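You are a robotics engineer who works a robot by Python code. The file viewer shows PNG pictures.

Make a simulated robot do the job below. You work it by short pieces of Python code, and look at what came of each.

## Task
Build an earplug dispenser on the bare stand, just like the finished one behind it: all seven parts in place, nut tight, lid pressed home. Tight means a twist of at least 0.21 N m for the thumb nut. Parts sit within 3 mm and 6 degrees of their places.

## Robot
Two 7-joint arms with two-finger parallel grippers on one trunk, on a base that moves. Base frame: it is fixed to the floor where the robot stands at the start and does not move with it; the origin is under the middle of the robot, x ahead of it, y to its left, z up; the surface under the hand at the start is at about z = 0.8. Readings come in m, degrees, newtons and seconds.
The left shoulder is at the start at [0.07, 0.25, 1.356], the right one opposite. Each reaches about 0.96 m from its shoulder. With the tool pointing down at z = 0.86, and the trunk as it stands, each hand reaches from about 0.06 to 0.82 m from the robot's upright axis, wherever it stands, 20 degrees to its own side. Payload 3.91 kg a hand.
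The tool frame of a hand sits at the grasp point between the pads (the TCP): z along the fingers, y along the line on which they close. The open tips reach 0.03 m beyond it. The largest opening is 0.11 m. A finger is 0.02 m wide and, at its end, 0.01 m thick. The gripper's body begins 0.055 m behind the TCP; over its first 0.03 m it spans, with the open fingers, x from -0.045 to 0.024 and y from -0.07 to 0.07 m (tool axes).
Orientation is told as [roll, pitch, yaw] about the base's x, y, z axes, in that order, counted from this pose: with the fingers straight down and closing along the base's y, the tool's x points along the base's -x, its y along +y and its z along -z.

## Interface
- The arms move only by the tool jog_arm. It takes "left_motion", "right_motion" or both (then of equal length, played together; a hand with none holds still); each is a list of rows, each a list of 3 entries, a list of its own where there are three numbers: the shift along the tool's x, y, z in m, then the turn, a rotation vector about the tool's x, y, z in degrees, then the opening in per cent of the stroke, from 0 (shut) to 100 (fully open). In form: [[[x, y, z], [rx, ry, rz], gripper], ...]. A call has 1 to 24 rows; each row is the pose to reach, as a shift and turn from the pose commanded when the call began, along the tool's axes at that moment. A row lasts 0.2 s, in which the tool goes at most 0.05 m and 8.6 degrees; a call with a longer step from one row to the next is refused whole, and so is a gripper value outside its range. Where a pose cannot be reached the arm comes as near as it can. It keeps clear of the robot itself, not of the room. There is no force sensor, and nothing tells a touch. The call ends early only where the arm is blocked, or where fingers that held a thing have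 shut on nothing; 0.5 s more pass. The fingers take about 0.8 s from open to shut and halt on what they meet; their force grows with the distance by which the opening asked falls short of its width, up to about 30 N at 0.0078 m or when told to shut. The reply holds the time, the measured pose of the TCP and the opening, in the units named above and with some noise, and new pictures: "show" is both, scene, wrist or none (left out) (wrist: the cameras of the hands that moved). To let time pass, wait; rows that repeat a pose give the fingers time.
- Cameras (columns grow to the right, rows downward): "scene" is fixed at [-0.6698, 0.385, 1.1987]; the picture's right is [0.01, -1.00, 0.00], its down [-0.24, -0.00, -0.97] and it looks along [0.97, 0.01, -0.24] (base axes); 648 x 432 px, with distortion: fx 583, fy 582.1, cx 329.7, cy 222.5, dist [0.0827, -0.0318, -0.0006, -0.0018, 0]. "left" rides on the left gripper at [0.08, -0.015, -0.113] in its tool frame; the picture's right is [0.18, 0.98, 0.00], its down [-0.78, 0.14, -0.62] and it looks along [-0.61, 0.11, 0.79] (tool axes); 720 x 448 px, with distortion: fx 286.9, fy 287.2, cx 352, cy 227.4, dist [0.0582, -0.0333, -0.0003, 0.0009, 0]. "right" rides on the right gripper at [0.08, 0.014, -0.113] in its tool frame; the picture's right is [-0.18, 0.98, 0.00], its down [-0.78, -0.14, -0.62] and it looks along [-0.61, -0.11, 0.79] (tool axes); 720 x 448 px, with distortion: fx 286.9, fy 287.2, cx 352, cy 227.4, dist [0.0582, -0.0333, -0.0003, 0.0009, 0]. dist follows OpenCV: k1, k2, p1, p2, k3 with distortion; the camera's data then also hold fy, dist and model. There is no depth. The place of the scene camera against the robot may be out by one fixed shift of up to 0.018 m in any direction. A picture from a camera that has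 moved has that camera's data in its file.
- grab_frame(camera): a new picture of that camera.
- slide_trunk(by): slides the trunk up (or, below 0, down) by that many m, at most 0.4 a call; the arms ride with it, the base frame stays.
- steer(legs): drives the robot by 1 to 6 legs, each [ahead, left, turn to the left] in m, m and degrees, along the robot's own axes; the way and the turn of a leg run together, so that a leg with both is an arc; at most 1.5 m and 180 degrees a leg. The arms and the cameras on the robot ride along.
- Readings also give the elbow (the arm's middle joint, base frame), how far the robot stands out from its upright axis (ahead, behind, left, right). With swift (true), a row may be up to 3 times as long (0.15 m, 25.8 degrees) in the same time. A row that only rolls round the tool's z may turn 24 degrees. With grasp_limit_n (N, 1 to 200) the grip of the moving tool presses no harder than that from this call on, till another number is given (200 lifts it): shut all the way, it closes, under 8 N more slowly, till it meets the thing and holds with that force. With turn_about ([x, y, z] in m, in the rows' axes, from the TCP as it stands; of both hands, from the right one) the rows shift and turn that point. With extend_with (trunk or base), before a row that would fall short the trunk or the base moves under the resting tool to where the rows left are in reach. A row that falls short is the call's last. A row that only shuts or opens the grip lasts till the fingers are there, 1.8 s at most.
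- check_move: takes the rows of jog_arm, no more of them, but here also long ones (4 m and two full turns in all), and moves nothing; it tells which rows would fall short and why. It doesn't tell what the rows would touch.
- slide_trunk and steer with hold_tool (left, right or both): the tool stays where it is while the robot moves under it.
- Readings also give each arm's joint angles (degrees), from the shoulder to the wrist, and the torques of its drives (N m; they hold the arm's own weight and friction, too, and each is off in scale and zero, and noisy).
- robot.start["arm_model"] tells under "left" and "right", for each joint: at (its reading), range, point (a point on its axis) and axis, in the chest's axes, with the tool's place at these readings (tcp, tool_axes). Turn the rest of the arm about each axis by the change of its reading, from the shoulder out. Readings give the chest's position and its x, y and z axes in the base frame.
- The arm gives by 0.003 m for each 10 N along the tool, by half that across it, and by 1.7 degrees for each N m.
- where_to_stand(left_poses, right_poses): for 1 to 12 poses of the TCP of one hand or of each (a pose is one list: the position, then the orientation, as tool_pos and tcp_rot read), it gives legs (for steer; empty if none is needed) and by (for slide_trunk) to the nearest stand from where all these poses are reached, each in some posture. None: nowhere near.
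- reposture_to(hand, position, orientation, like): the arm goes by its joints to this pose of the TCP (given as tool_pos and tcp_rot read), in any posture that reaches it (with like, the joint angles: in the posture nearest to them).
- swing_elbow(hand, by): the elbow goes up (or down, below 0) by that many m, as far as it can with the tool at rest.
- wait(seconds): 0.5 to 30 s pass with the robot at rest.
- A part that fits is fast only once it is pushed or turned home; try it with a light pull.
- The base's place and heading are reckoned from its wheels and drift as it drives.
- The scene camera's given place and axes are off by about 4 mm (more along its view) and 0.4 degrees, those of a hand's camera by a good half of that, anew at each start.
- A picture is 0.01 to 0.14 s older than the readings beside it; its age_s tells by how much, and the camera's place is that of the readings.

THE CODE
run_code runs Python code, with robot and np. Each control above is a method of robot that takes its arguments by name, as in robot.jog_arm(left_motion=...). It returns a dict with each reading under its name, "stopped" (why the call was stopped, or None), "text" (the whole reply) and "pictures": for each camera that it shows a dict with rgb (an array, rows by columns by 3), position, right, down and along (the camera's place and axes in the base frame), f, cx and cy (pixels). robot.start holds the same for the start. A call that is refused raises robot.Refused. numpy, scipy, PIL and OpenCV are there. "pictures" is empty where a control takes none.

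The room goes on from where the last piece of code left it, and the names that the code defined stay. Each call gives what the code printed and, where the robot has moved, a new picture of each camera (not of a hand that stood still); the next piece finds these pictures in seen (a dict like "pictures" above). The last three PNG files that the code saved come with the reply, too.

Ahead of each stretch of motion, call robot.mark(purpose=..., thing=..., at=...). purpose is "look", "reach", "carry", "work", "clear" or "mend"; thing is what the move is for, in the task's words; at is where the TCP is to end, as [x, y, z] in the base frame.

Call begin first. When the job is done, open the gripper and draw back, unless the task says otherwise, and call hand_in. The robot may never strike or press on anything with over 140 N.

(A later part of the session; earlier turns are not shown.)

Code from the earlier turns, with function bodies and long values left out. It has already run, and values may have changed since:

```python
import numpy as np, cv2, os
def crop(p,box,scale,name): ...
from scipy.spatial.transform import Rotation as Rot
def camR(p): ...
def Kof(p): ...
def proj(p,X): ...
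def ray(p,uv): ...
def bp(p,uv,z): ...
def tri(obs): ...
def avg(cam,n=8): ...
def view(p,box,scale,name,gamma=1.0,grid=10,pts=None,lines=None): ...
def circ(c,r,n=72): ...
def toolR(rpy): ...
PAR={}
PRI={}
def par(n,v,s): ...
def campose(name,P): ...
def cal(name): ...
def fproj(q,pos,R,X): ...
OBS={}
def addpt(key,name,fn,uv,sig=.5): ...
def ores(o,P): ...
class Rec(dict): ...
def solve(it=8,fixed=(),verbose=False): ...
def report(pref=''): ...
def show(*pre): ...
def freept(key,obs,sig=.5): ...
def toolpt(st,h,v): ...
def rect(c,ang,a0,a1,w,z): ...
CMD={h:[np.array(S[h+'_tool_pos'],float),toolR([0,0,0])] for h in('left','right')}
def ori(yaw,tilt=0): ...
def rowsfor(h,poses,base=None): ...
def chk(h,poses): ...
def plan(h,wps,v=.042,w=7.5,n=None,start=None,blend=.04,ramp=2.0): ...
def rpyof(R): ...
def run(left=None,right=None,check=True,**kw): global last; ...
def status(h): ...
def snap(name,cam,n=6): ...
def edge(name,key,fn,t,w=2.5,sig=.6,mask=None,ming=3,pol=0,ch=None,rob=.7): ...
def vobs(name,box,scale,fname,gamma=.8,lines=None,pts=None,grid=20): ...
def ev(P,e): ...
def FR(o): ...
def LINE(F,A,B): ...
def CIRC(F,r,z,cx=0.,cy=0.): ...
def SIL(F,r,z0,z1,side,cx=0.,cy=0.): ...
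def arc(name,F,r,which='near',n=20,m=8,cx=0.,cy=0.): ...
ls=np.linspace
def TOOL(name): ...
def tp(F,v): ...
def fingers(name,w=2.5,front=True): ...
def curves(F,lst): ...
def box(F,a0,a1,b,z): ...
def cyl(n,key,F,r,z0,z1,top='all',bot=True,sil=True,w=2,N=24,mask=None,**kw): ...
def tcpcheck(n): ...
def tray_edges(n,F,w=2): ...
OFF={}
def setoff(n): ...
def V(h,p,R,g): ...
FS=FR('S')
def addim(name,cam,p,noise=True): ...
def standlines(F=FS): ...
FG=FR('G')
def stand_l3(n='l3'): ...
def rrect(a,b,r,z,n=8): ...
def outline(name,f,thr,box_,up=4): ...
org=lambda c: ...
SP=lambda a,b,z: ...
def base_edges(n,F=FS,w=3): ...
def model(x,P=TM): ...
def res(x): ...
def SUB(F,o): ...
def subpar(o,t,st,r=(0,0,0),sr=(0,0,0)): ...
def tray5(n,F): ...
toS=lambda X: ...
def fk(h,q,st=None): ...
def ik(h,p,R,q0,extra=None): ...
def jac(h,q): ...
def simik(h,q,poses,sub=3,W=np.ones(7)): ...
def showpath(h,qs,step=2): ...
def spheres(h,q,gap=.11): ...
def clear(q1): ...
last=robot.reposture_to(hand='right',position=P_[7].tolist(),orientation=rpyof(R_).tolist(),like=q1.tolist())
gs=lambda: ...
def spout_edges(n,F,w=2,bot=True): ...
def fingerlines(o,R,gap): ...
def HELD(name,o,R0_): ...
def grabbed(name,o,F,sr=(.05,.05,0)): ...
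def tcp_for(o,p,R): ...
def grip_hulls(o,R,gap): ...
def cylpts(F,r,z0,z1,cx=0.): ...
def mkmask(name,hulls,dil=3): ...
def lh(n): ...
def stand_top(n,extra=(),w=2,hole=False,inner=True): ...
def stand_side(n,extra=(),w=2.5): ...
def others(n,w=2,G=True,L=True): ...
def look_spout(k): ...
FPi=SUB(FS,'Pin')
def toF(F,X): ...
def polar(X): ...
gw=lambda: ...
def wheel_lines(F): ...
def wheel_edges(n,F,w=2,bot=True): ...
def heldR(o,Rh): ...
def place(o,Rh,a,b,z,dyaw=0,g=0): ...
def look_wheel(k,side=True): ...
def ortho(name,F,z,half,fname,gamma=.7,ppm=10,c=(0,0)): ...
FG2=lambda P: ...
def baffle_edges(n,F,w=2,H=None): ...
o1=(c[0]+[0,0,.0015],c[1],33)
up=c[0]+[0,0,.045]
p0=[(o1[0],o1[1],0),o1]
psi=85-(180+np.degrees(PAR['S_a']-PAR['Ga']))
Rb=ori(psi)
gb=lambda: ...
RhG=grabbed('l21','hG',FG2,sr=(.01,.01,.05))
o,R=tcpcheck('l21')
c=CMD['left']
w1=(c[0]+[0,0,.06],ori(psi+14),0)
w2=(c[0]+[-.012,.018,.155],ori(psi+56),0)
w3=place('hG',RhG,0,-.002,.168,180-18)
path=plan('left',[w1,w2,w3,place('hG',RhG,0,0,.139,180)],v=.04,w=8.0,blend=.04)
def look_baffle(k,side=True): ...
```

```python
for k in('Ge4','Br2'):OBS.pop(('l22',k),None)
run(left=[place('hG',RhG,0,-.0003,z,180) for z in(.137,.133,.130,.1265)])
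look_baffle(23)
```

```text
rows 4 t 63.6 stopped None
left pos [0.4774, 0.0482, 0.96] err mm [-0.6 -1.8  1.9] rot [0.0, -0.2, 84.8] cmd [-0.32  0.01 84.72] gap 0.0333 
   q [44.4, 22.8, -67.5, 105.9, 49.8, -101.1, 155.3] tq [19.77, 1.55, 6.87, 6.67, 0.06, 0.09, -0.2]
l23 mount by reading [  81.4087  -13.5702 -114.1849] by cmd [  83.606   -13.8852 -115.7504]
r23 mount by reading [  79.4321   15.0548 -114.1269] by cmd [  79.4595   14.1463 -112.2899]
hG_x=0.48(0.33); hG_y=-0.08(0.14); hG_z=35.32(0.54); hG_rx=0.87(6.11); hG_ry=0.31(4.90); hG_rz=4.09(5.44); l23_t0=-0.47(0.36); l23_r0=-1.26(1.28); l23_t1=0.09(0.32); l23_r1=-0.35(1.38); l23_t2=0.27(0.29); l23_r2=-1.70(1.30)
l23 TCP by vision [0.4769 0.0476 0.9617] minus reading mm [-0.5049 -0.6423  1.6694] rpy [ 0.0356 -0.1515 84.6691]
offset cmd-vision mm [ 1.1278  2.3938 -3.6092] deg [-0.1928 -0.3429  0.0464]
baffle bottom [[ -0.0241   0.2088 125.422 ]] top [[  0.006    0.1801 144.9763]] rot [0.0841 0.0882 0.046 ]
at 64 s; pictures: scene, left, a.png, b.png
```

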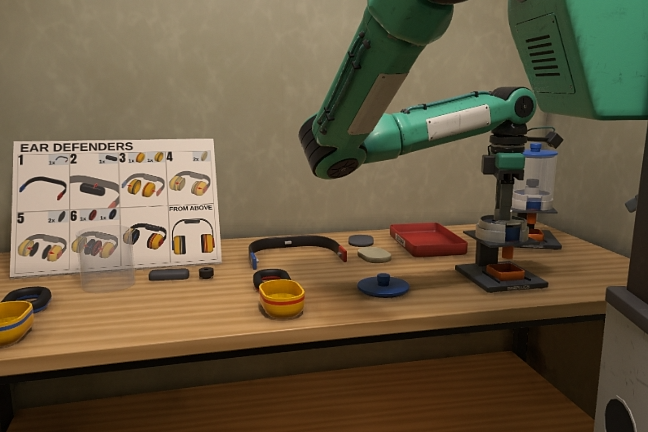

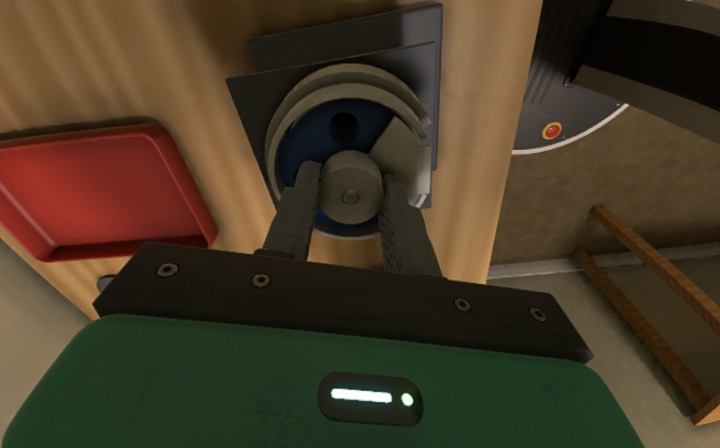

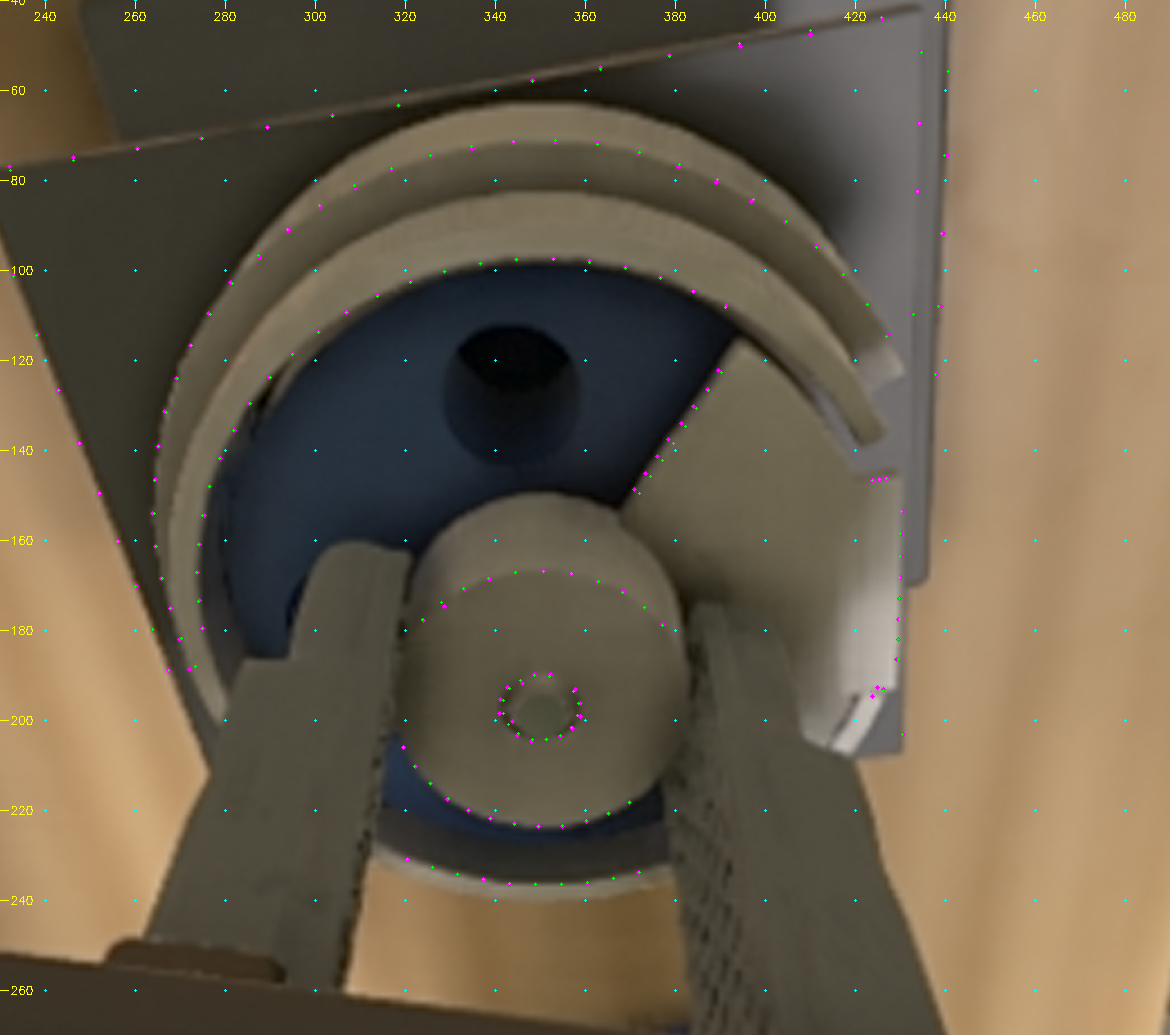

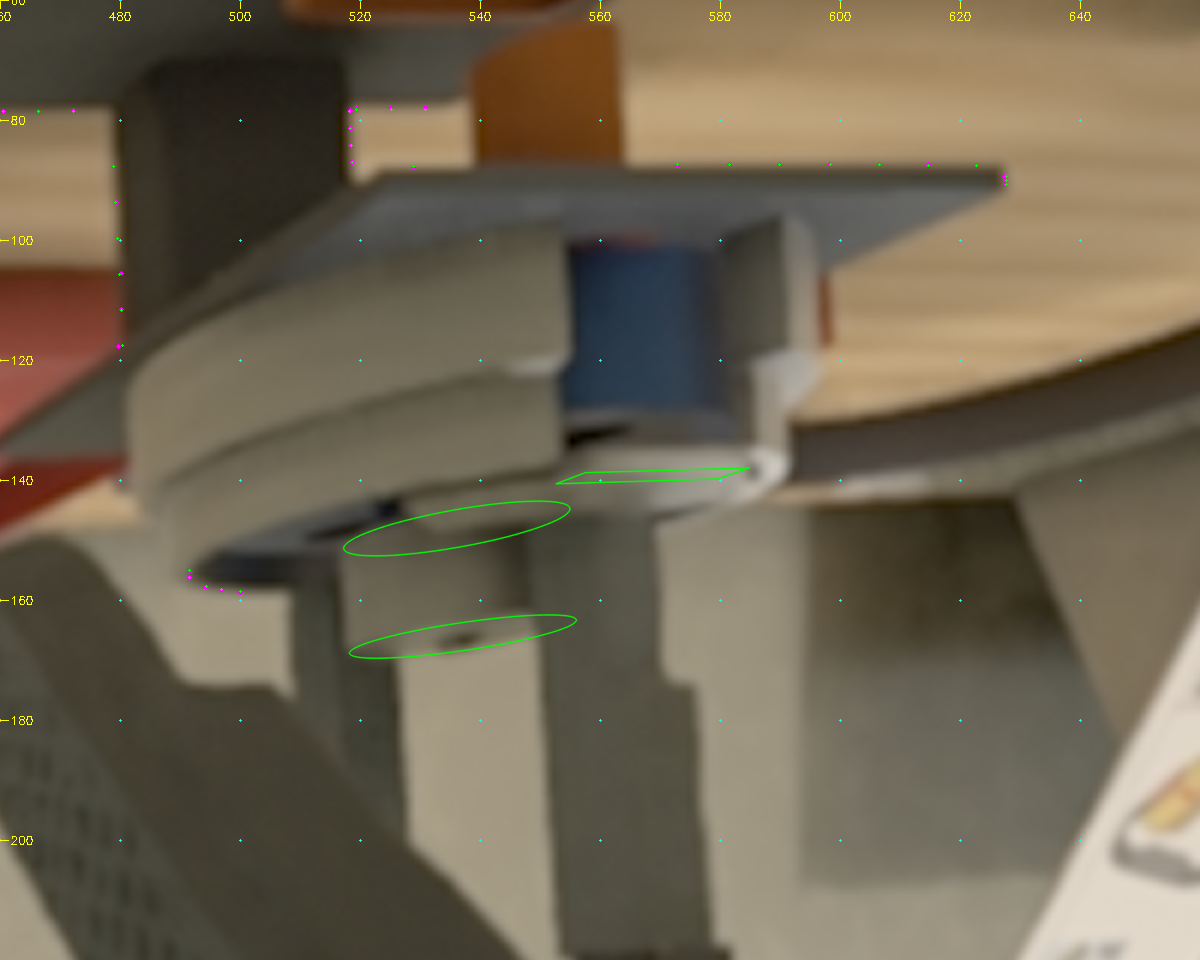

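```python
for k in('Ge4','Br2','Gbt'):OBS.pop(('l23',k),None)
c=CMD['left']
run(left=[(c[0]-[0,0,d],c[1],0) for d in(.003,.006,.0088)])
look_baffle(24)
for k in('Ge4','Br2','Gbt'):OBS.pop(('l24',k),None)
```

```text
rows 3 t 64.4 stopped None
left pos [0.4776, 0.0477, 0.9535] err mm [-0.4 -2.3  4.2] rot [-0.2, -0.2, 84.8] cmd [-0.32  0.01 84.72] gap 0.0333 
   q [44.1, 22.6, -67.7, 105.2, 49.3, -100.4, 154.9] tq [17.49, 1.16, 5.22, 4.74, 0.08, 0.26, -0.17]
l24 mount by reading [  80.364   -14.3795 -115.1317] by cmd [  83.0442  -14.5549 -119.0467]
r24 mount by reading [  80.2458   15.7608 -113.6275] by cmd [  79.7575   15.1383 -114.0835]
hG_x=0.44(0.31); hG_y=-0.08(0.13); hG_z=35.36(0.52); hG_rx=0.71(5.77); hG_ry=-1.40(4.58); hG_rz=3.16(5.08); l24_t0=0.21(0.34); l24_r0=-0.98(1.25); l24_t1=-0.53(0.30); l24_r1=0.91(1.34); l24_t2=-0.53(0.27); l24_r2=-1.11(1.25)
l24 TCP by vision [0.4774 0.0469 0.9563] minus reading mm [-0.1942 -0.7796  2.8493] rpy [-0.2193 -0.1487 84.6182]
offset cmd-vision mm [ 0.617   3.0312 -7.0891] deg [-0.1665 -0.0892  0.0976]
baffle bottom [[  0.5403  -0.7087 120.083 ]] top [[  0.5219  -0.711  139.6366]] rot [ 0.0068 -0.0538 -0.0471]
at 64 s; pictures: scene, left, a.png, b.png
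```

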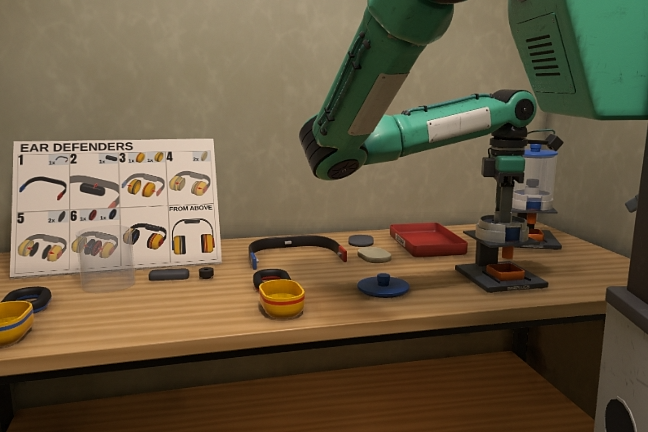

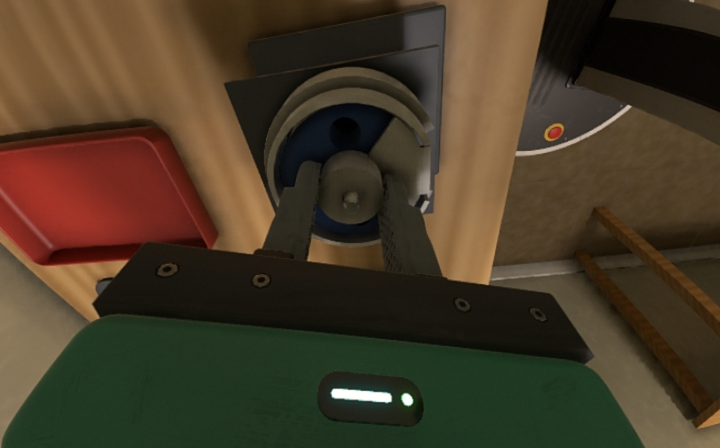

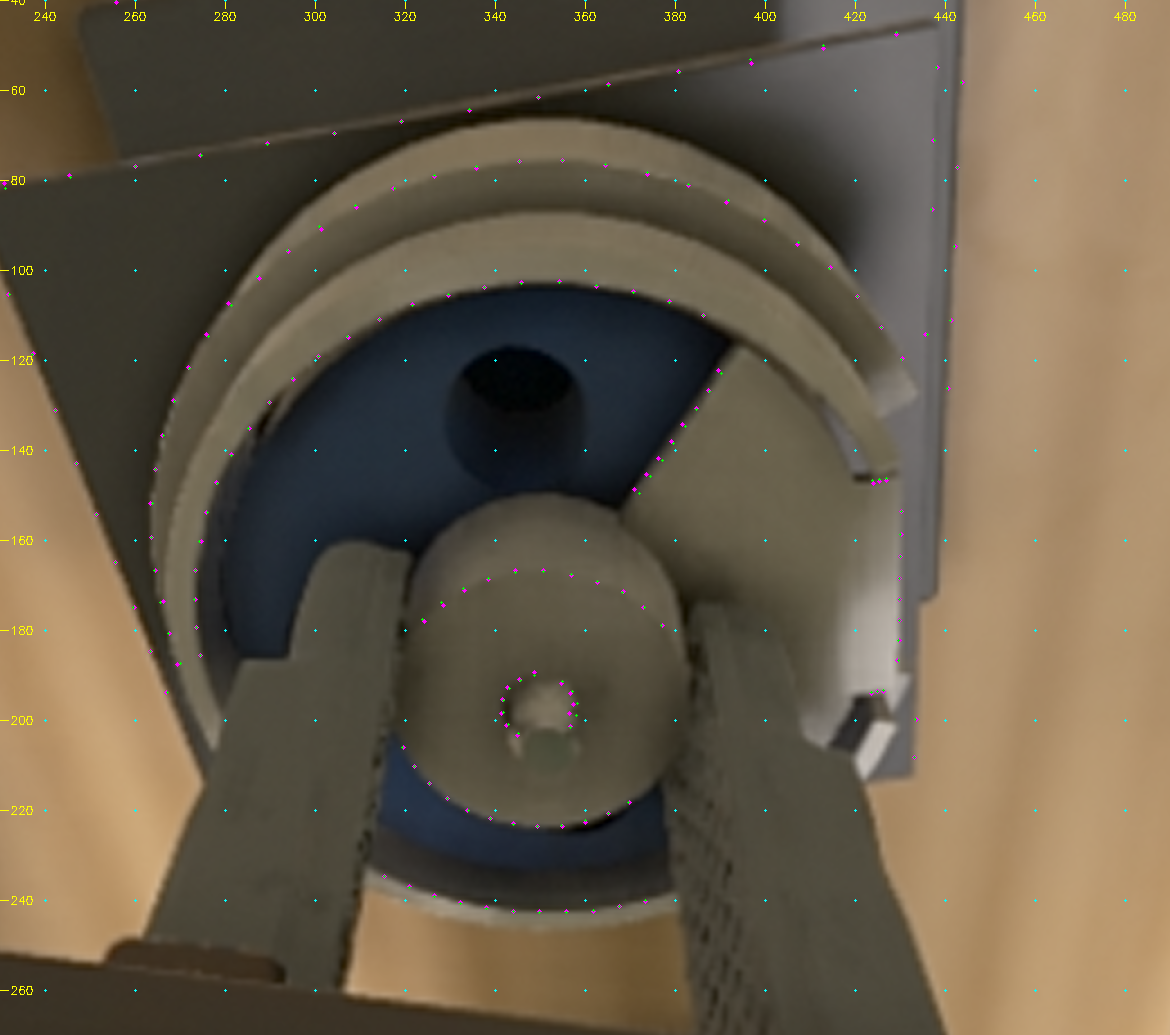

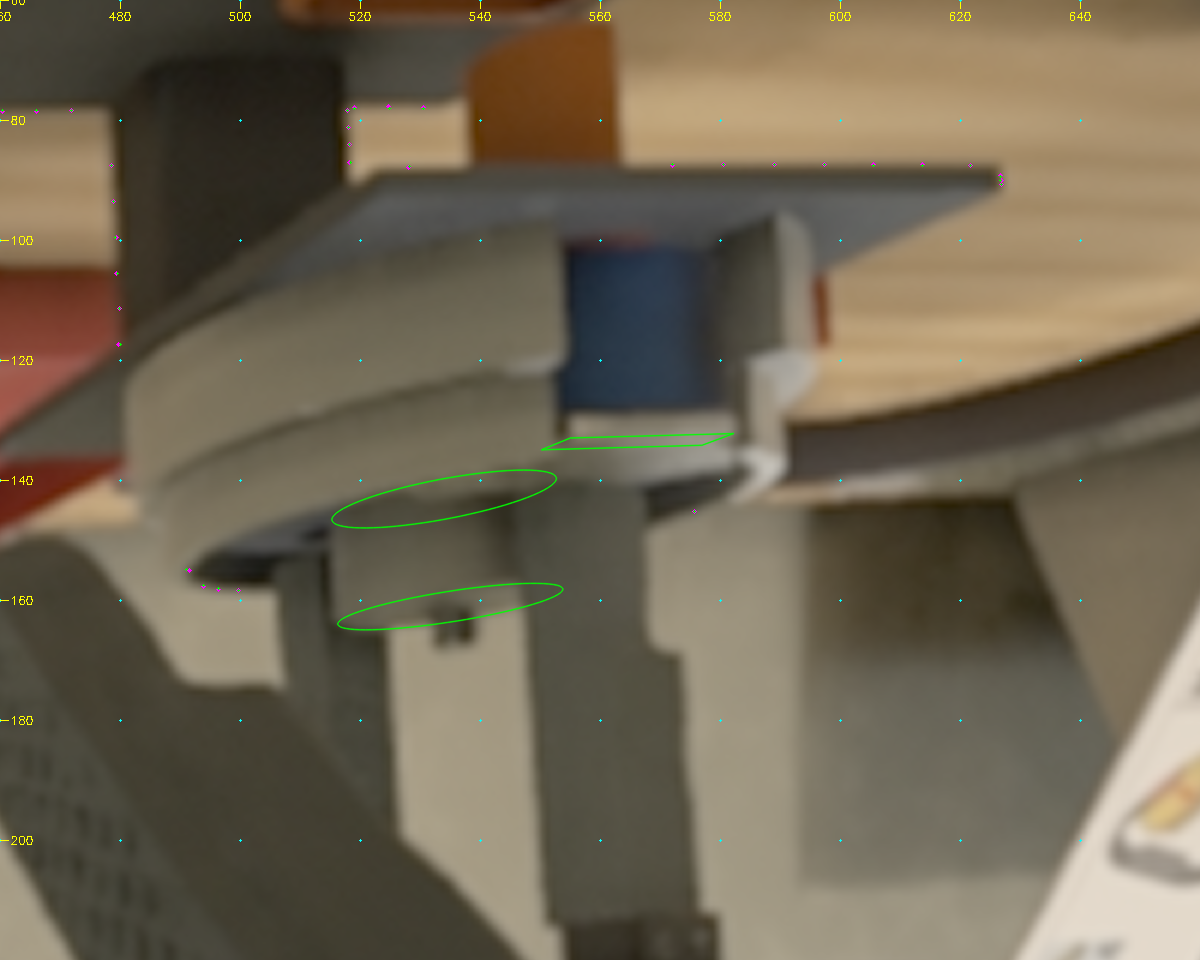

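```python
for k,v,s_ in [('N_x',.4815,.01),('N_y',.651,.01),('Nh',.0175,.002),('Nb',.004,.001),('Nr',.0155,.002),('Nz',.005,.002),('Nr2',.0095,.002)]:par(k,v,s_)
FN=FR('N')
for k in [k for k in OBS if k[1]=='p_nut']:del OBS[k]
addpt('nut','l14',tp(FN,[0,0,'Nh']),(153.4,225.8),.3);addpt('nut','l0',tp(FN,[0,0,'Nh']),(427,142.6),.3);addpt('nut','s0',tp(FN,[0,0,'Nh']),(205.5,268.9),.3)
addpt('stud','l24',tp(FS,[0,0,'Uz']),(351.7,207),.3);addpt('stud','l23',tp(FS,[0,0,'Uz']),(350.2,199),.3)
solve();show('N','U')
ortho('l14',FN,'Nh',.05,'a.png');ortho('l0',FN,'Nh',.05,'b.png')
print('card bottom',bp(cal('l0'),[(395.5,194.5),(688,179.5)],PAR['zt']),bp(cal('s0'),[(221.5,263),(10,277)],PAR['zt']))
print('card marks',tri([(cal('s0'),(120.2,258)),(cal('l0'),(544,203))]))
print('hopper',bp(cal('l0'),[(590,92.5),(531,140),(560,166),(610,120)],PAR['zt']))
print(last['text'].split('\n')[13])
```

```text
Ur=3.50(0.15); Uz=147.27(0.27); N_x=480.47(0.68); N_y=650.10(0.52); Nh=18.18(0.55); Nb=4.00(1.00); Nr=15.50(2.00); Nz=5.00(2.00); Nr2=9.50(2.00)
card bottom [[0.5739 0.6362 0.8009]
 [0.4732 1.0521 0.8009]] [[0.5793 0.6376 0.8009]
 [0.4863 1.051  0.8009]]
card marks (array([0.5358, 0.8446, 0.8263]), [array([-0.1, -0.1]), array([-0.1, -0. ])])
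hopper [[0.3933 0.8287 0.8009]
 [0.4597 0.7917 0.8009]
 [0.4876 0.8529 0.8009]
 [0.4183 0.876  0.8009]]
left joints allow a turn about the tool's z of: [340.0, -30.0]
at 64 s; pictures: a.png, b.png
```

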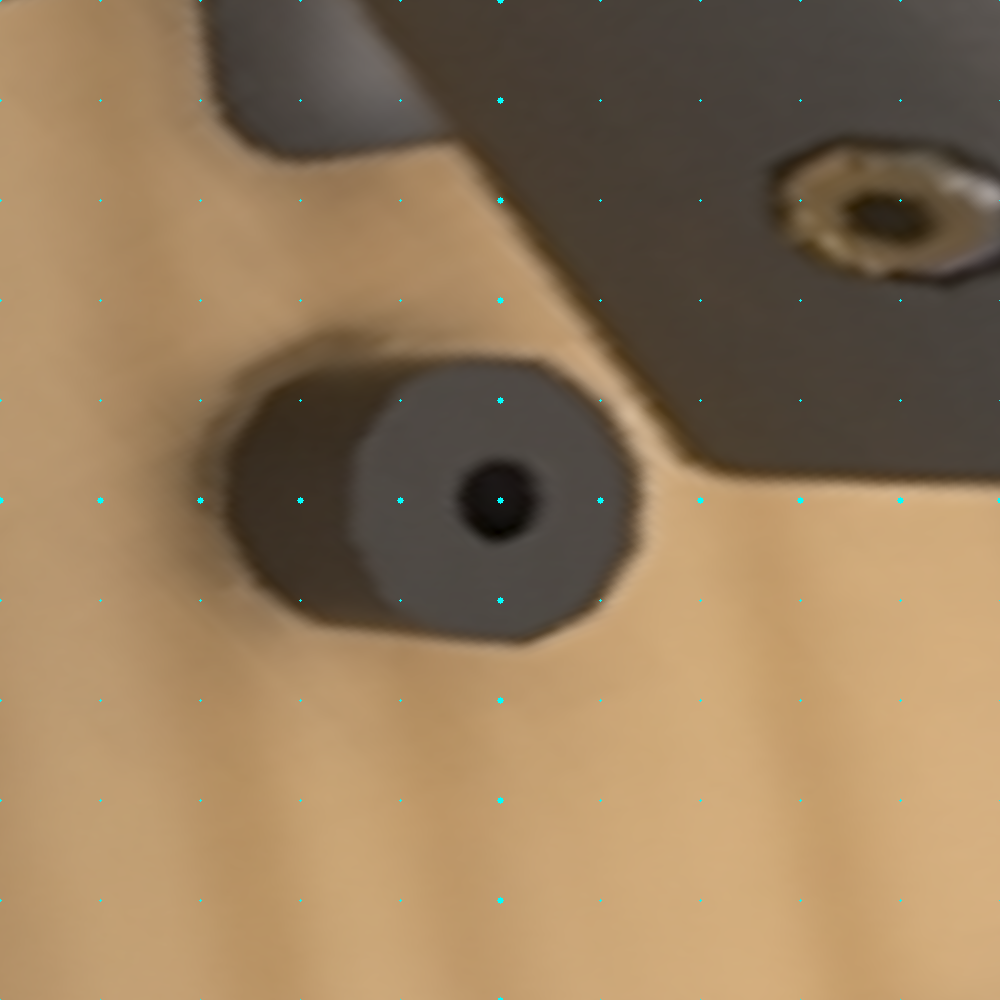

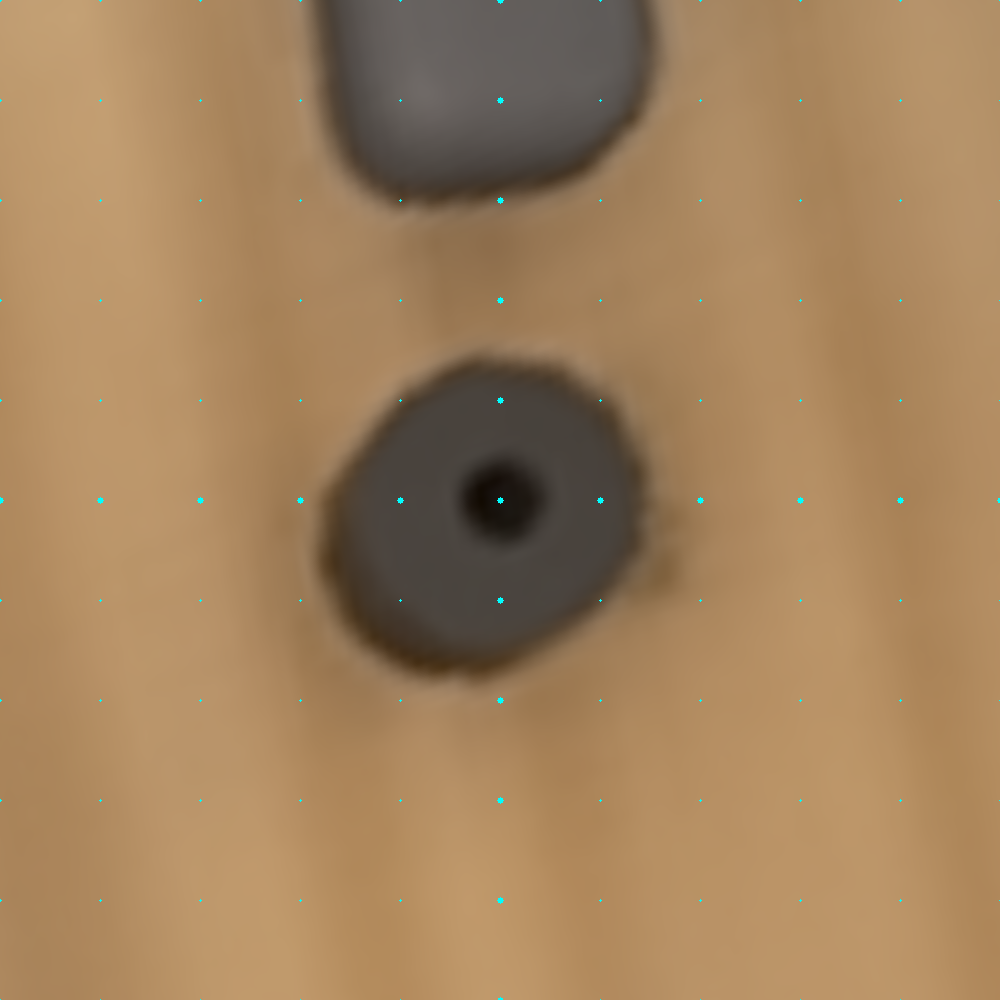

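```python
c=CMD['left'];o1=(c[0]+[0,0,.0027],c[1],39)
up=c[0]+[0,0,.042]
robot.mark(purpose='clear',thing='grey baffle',at=up.round(4).tolist())
run(left=[(o1[0],o1[1],0),o1]+plan('left',[(up,c[1],42)],v=.025,ramp=1.5,start=o1))
snap('r25','right');snap('l25','left')
Rn=ori(86);gn=lambda:tp(FN,[0,0,.0045+.03])(PAR)
OFF['left']=(np.array([.003,-.0005,-.0043]),Rot.from_rotvec([-.1,-.25,0.1],degrees=True).as_matrix())
robot.mark(purpose='reach',thing='thumb nut',at=gn().round(4).tolist())
path=plan('left',[V('left',SP(.02,.1,.205),Rn,44),V('left',gn()+[0,-.02,.075],Rn,45),V('left',gn()+[0,0,.028],Rn,45)],v=.047,blend=.04)
run(left=path);print(last['left_elbow'])
snap('l26','left')
subpar('Gin',(0,0,.12),(.001,.001,.003),sr=(.02,.02,.05))
def FGi(P):
    o,R=SUB(FS,'Gin')(P);return o,R@np.diag([-1,-1,1.])
view(cal('l25'),(250,20,470,220),5.5,'a.png',.6,lines=[box(FGi,.038,'Gt','Gw','Gz')]+curves(FGi,[('Gr','Gh')]));ortho('l26',FN,'Nh',.04,'b.png')
```

```text
rows 6 t 66.4 stopped None
left pos [0.4773, 0.0463, 0.9943] err mm [-0.7 -3.7  3. ] rot [-0.1, -0.2, 84.9] cmd [-0.32  0.01 84.72] gap 0.0461 
   q [46.8, 22.4, -66.0, 108.4, 52.8, -104.8, 157.1] tq [20.53, 1.4, 6.91, 6.2, 0.17, -0.06, -0.19]
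r25 mount by reading [  81.1059   13.0184 -114.5159] by cmd [  80.6256   12.8009 -113.5706]
l25 mount by reading [  81.1641  -15.5101 -114.0571] by cmd [  85.2328  -15.849  -116.739 ]
rows 16 t 70.8 stopped None
left pos [0.4836, 0.6489, 0.8614] err mm [ 0.1 -0.7  2.3] rot [-0.2, 0.0, 86.1] cmd [-0.26  0.08 86.1 ] gap 0.0489 
   q [28.2, 69.4, -53.0, 71.9, 78.5, -63.0, 84.4] tq [13.03, 20.45, 7.74, 2.78, 0.24, -0.07, -0.18]
[0.1552, 0.6184, 1.2251]
l26 mount by reading [  80.3998  -14.8991 -113.7487] by cmd [  81.2569  -15.1946 -115.9047]
at 71 s; pictures: scene, left, a.png, b.png
```

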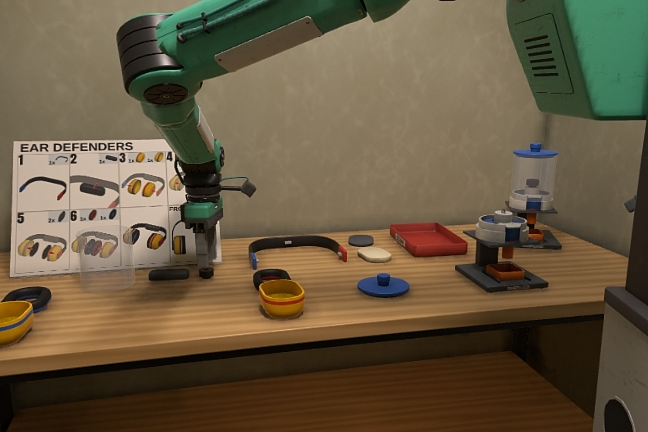

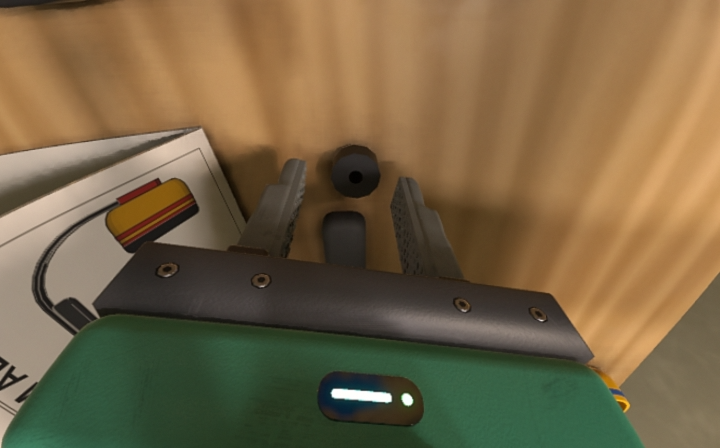

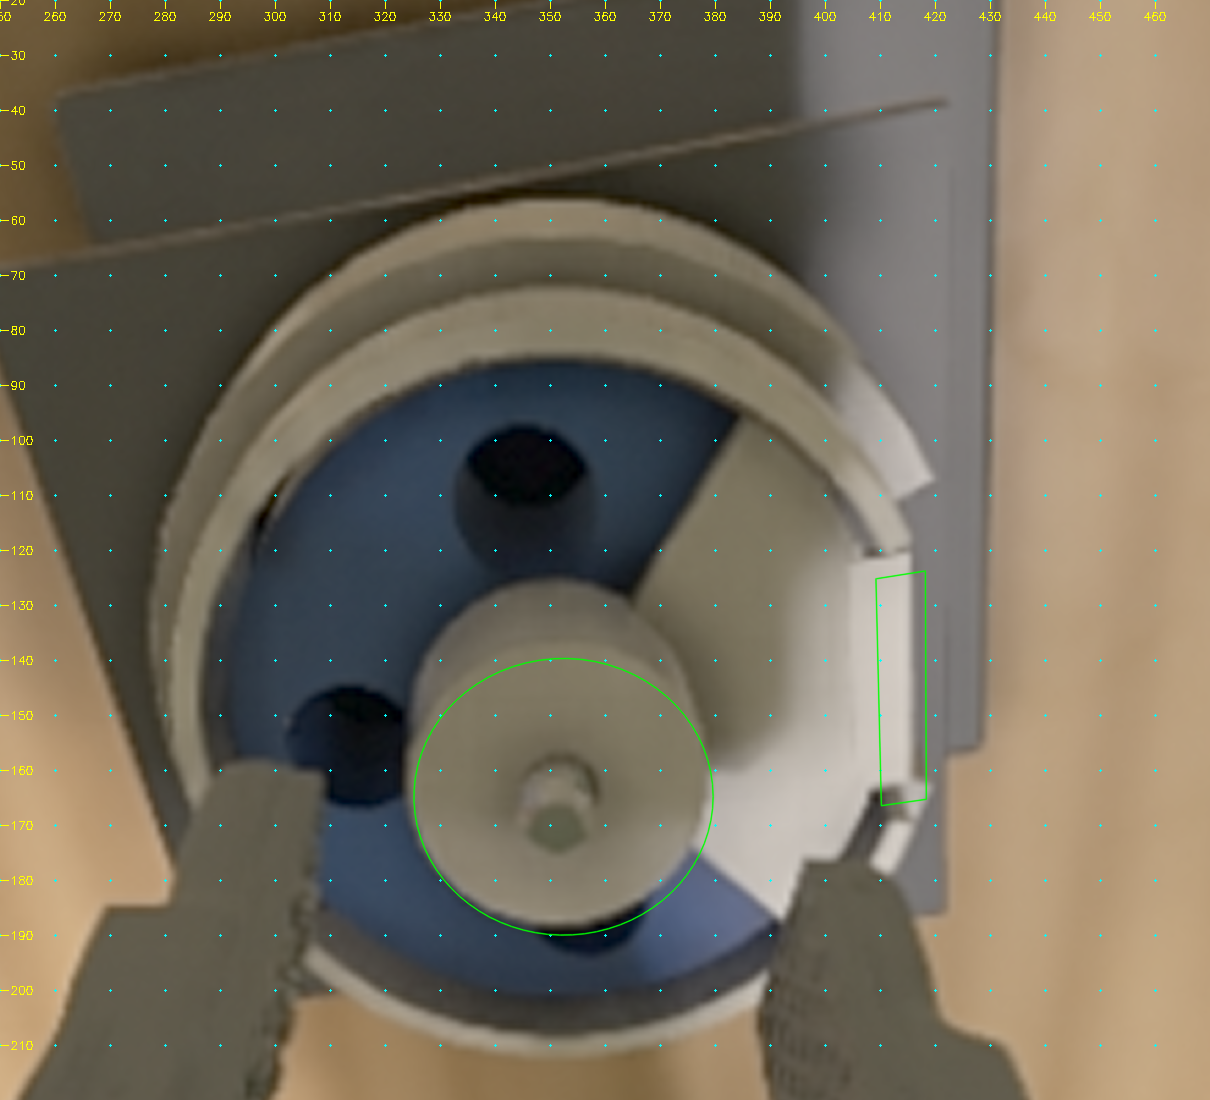

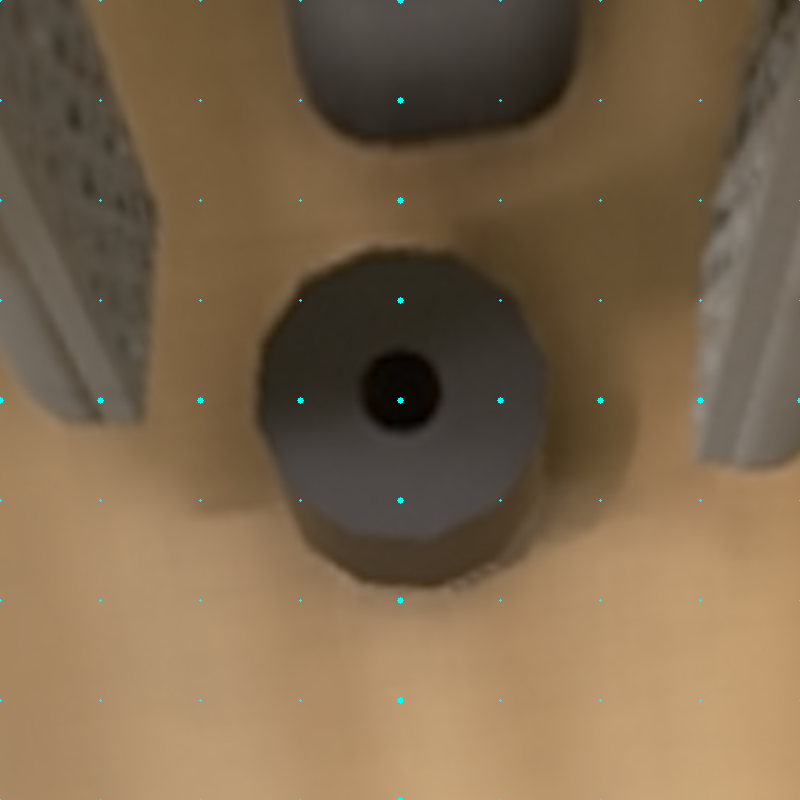

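```python
par('N_a',np.radians(-3),.1);PAR['Nr']=PRI['Nr']=.0143
def POLY(F,r,z,k=12):
    def fn(P,t,c):
        o,R=F(P);d=(t+180/k)%(360/k)-180/k;rr=ev(P,r)/np.cos(np.radians(d));a=np.radians(t);return o+np.c_[rr*np.cos(a),rr*np.sin(a),np.full(len(t),ev(P,z))]@R.T
    return fn
def nut_edges(n,F,w=2):
    m=mkmask(n,lh(n),2);T=np.array([30*i+d for i in range(12) for d in(-10,-3,3,10)],float)
    a=arc(n,F,'Nr','near',3,0);d=np.abs((T-a[1]+180)%360-180)
    edge(n,'Nt',POLY(F,'Nr','Nh'),T[(d<55)|(d>88)],w,mask=m);edge(n,'Nbo',POLY(F,'Nr','Nz'),T[d<70],w,mask=m);edge(n,'Nb',CIRC(F,'Nb','Nh'),ls(0,337.5,16),w)
for w in(3,2,1.5):
    for n in('l26','l14'):nut_edges(n,FN,w)
    cyl('s0','N',FN,'Nr','Nz','Nh',top='far',bot=False,w=1.2,N=8);cyl('l1','N',FN,'Nr','Nz','Nh',top='far',bot=False,w=1.2,N=8)
    stand_top('l25',[],w);baffle_edges('l25',FGi,w);OBS.pop(('l25','Gbt'),None);OBS.pop(('l25','Ge4'),None)
    solve()
show('N','l26','Gin');report('l26');o,R=tcpcheck('l26');setoff('l26');print('nut in tool',R.T@(gn()-o)*1000)
Rn=ori(90+np.degrees(PAR['N_a']))
path=plan('left',[V('left',gn()+[0,0,.012],Rn,42),V('left',gn(),Rn,38)],v=.016,ramp=1.5)
path+=[(path[-1][0],path[-1][1],0)]
run(left=path,grasp_limit_n=25)
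snap('l27','left')
RhN=grabbed('l27','hN',FN,sr=(.01,.01,.05))
for w in(4,2,1.5):nut_edges('l27',HELD('l27','hN',RhN),w);solve()
show('hN');o,R=tcpcheck('l27');setoff('l27');print(HELD('l27','hN',RhN)(PAR),FN(PAR)[0])
vobs('l27',(280,130,420,250),8,'a.png',.6)
```

```text
N_x=480.40(0.48); N_y=650.44(0.41); Nh=18.22(0.36); Nb=4.11(0.08); Nr=14.43(0.07); Nz=5.30(0.41); Nr2=9.50(2.00); l26_t0=0.05(0.46); l26_r0=0.62(1.60); l26_t1=-0.33(0.40); l26_r1=0.07(1.65); l26_t2=-0.29(0.53); l26_r2=-0.01(1.74); Gin_x=0.53(0.14); Gin_y=-0.33(0.46); Gin_z=119.72(0.70); Gin_rx=10.64(11.65); Gin_ry=-44.69(8.14); Gin_rz=0.82(8.15); N_a=-66.31(22.43)
('l26', 'Nt') 39 mean -0.02 rms 0.11
('l26', 'Nbo') 19 mean -0.09 rms 0.22
('l26', 'Nb') 16 mean 0.03 rms 0.10
l26 TCP by vision [0.4836 0.6482 0.8628] minus reading mm [-0.015  -0.7236  1.3703] rpy [ 0.0313  0.1788 85.8662]
offset cmd-vision mm [-0.1115  1.4238 -3.6587] deg [ 0.0759 -0.2936  0.2342]
nut in tool [-2.1142  3.3241 27.3712]
rows 5 t 72.8 stopped None
left pos [0.4791, 0.6503, 0.8332] err mm [-1.2 -1.6  1.5] rot [-0.3, -0.1, 86.4] cmd [-0.29 -0.09 86.44] gap 0.0281 
   q [26.8, 67.2, -53.2, 68.8, 77.8, -60.5, 83.6] tq [13.4, 19.35, 7.39, 2.41, 0.2, -0.09, -0.18]
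l27 mount by reading [  82.3166  -14.1021 -113.4716] by cmd [  83.9685  -12.9457 -114.9394]
hN_x=-0.93(0.44); hN_y=-0.16(0.17); hN_z=33.79(0.72); hN_rx=-2.90(7.14); hN_ry=2.87(8.15); hN_rz=1.30(24.54)
l27 TCP by vision [0.478  0.6483 0.8344] minus reading mm [-1.0871 -1.9509  1.2087] rpy [-0.0502 -0.0309 86.2618]
offset cmd-vision mm [ 2.2765  3.5153 -2.673 ] deg [ 0.0484 -0.2416  0.173 ]
(array([0.4783, 0.6493, 0.8006]), array([[ 0.9979,  0.065 ,  0.0031],
       [-0.065 ,  0.9979,  0.0027],
       [-0.0029, -0.0029,  1.    ]])) [0.4804 0.6504 0.8009]
at 73 s; pictures: scene, left, a.png
```

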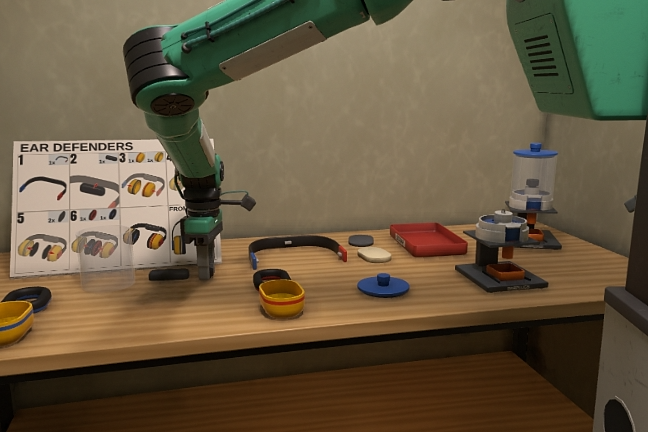

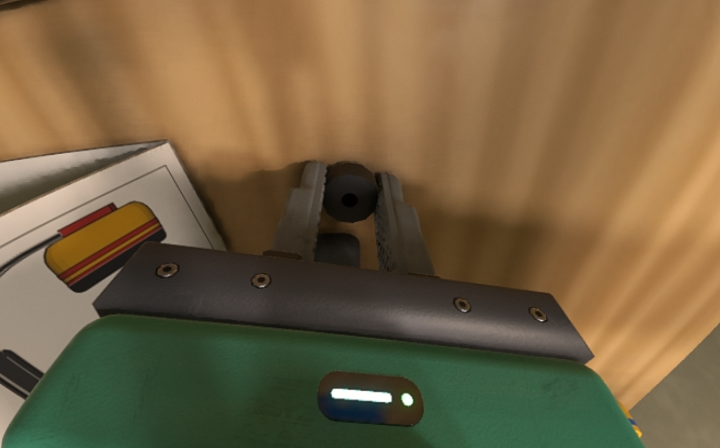

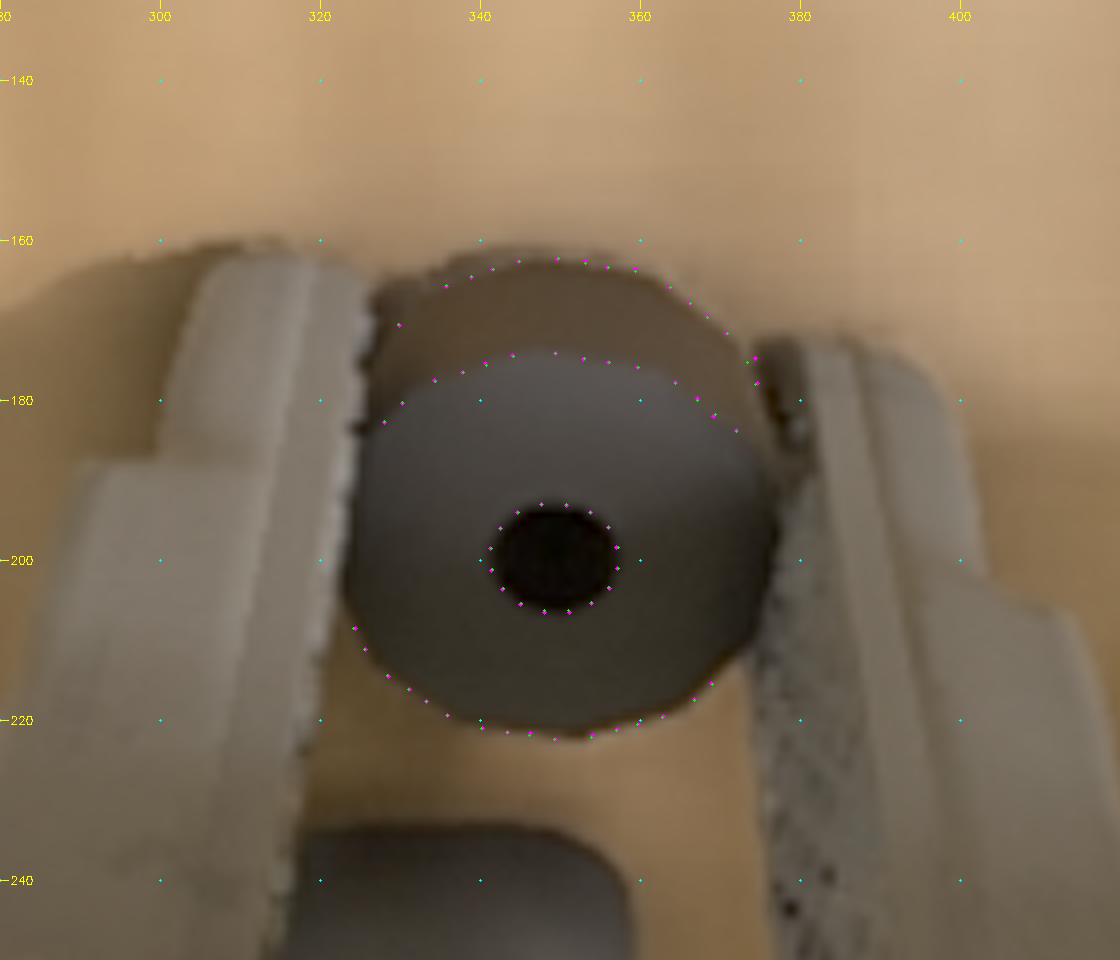

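```python
c=CMD['left']
OFF['left']=(np.array([.001,.0018,-.0042]),Rot.from_rotvec([-.15,-.15,0.1],degrees=True).as_matrix())
robot.mark(purpose='carry',thing='thumb nut',at=SP(0,0,.175).round(4).tolist())
dy0=90-86.2-3.8-13.9
w1=(c[0]+[0,-.005,.07],c[1],0)
path=plan('left',[w1,place('hN',RhN,0,.1,.172,dy0),place('hN',RhN,0,.003,.172,dy0),place('hN',RhN,0,0,.1525,dy0)],v=.045,blend=.04)
run(left=path)
def look_nut(k,held='hN'):
    l,r=f'l{k}',f'r{k}';snap(l,'left');snap(r,'right');FH=HELD(l,held,RhN)
    for w in(3,2,1.5):
        o,R=FGi(PAR);bl=o+np.array([[x,y,z] for x,y in[(0,0),(.0265,.0315),(.0265,-.0315),(.044,.0145),(.044,-.0145),(.036,.022),(.036,-.022)] for z in(0,.003)])@R.T
        ex=[cylpts(FGi,'Gr',0,'Gh'),bl,cylpts(FH,'Nr',0,'Nh')]
        stand_top(l,ex,w);nut_edges(l,FH,w);stand_side(r,ex+lh(l)+[cylpts(FPi,'Pr',0,.03)],w)
        solve()
    show(l+'_',held);tcpcheck(l);setoff(l);print('nut bottom',toS(FH(PAR)[0])*1000,'top',toS(tp(FH,[0,0,'Nh'])(PAR))*1000)
    vobs(l,(230,40,490,270),4.5,'a.png',.6);vobs(r,(480,110,600,210),10,'b.png',.6,lines=curves(FH,[('Nr','Nh')]))
look_nut(28)
```

```text
rows 18 t 77.6 stopped None
left pos [0.4758, 0.0459, 0.9856] err mm [-1.8 -2.   2.6] rot [-0.3, -0.1, 90.1] cmd [-0.37 -0.05 89.99] gap 0.0281 
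   q [45.8, 22.5, -66.3, 108.0, 51.4, -103.9, 162.0] tq [19.85, 1.27, 7.28, 6.59, 0.18, 0.11, -0.19]
l28 mount by reading [  80.0252  -14.0554 -113.6678] by cmd [  82.0742  -12.5303 -116.2059]
r28 mount by reading [  79.6875   12.156  -113.0628] by cmd [  79.9559   13.5767 -112.9963]
hN_x=-0.89(0.40); hN_y=-0.12(0.14); hN_z=33.86(0.67); hN_rx=-4.98(6.28); hN_ry=5.80(7.10); hN_rz=7.99(18.74); l28_t0=-0.28(0.34); l28_r0=-0.66(1.30); l28_t1=-0.45(0.31); l28_r1=-0.78(1.34); l28_t2=-0.34(0.31); l28_r2=-0.21(1.33)
l28 TCP by vision [0.4757 0.0458 0.9871] minus reading mm [-0.0904 -0.1192  1.4595] rpy [-0.2995 -0.1078 89.9095]
offset cmd-vision mm [ 1.9221  2.0924 -4.075 ] deg [-0.0605 -0.0656  0.0756]
nut bottom [[ -0.9132  -0.1841 152.3034]] top [[ -0.8719  -0.1257 170.526 ]]
at 78 s; pictures: scene, left, a.png, b.png
```

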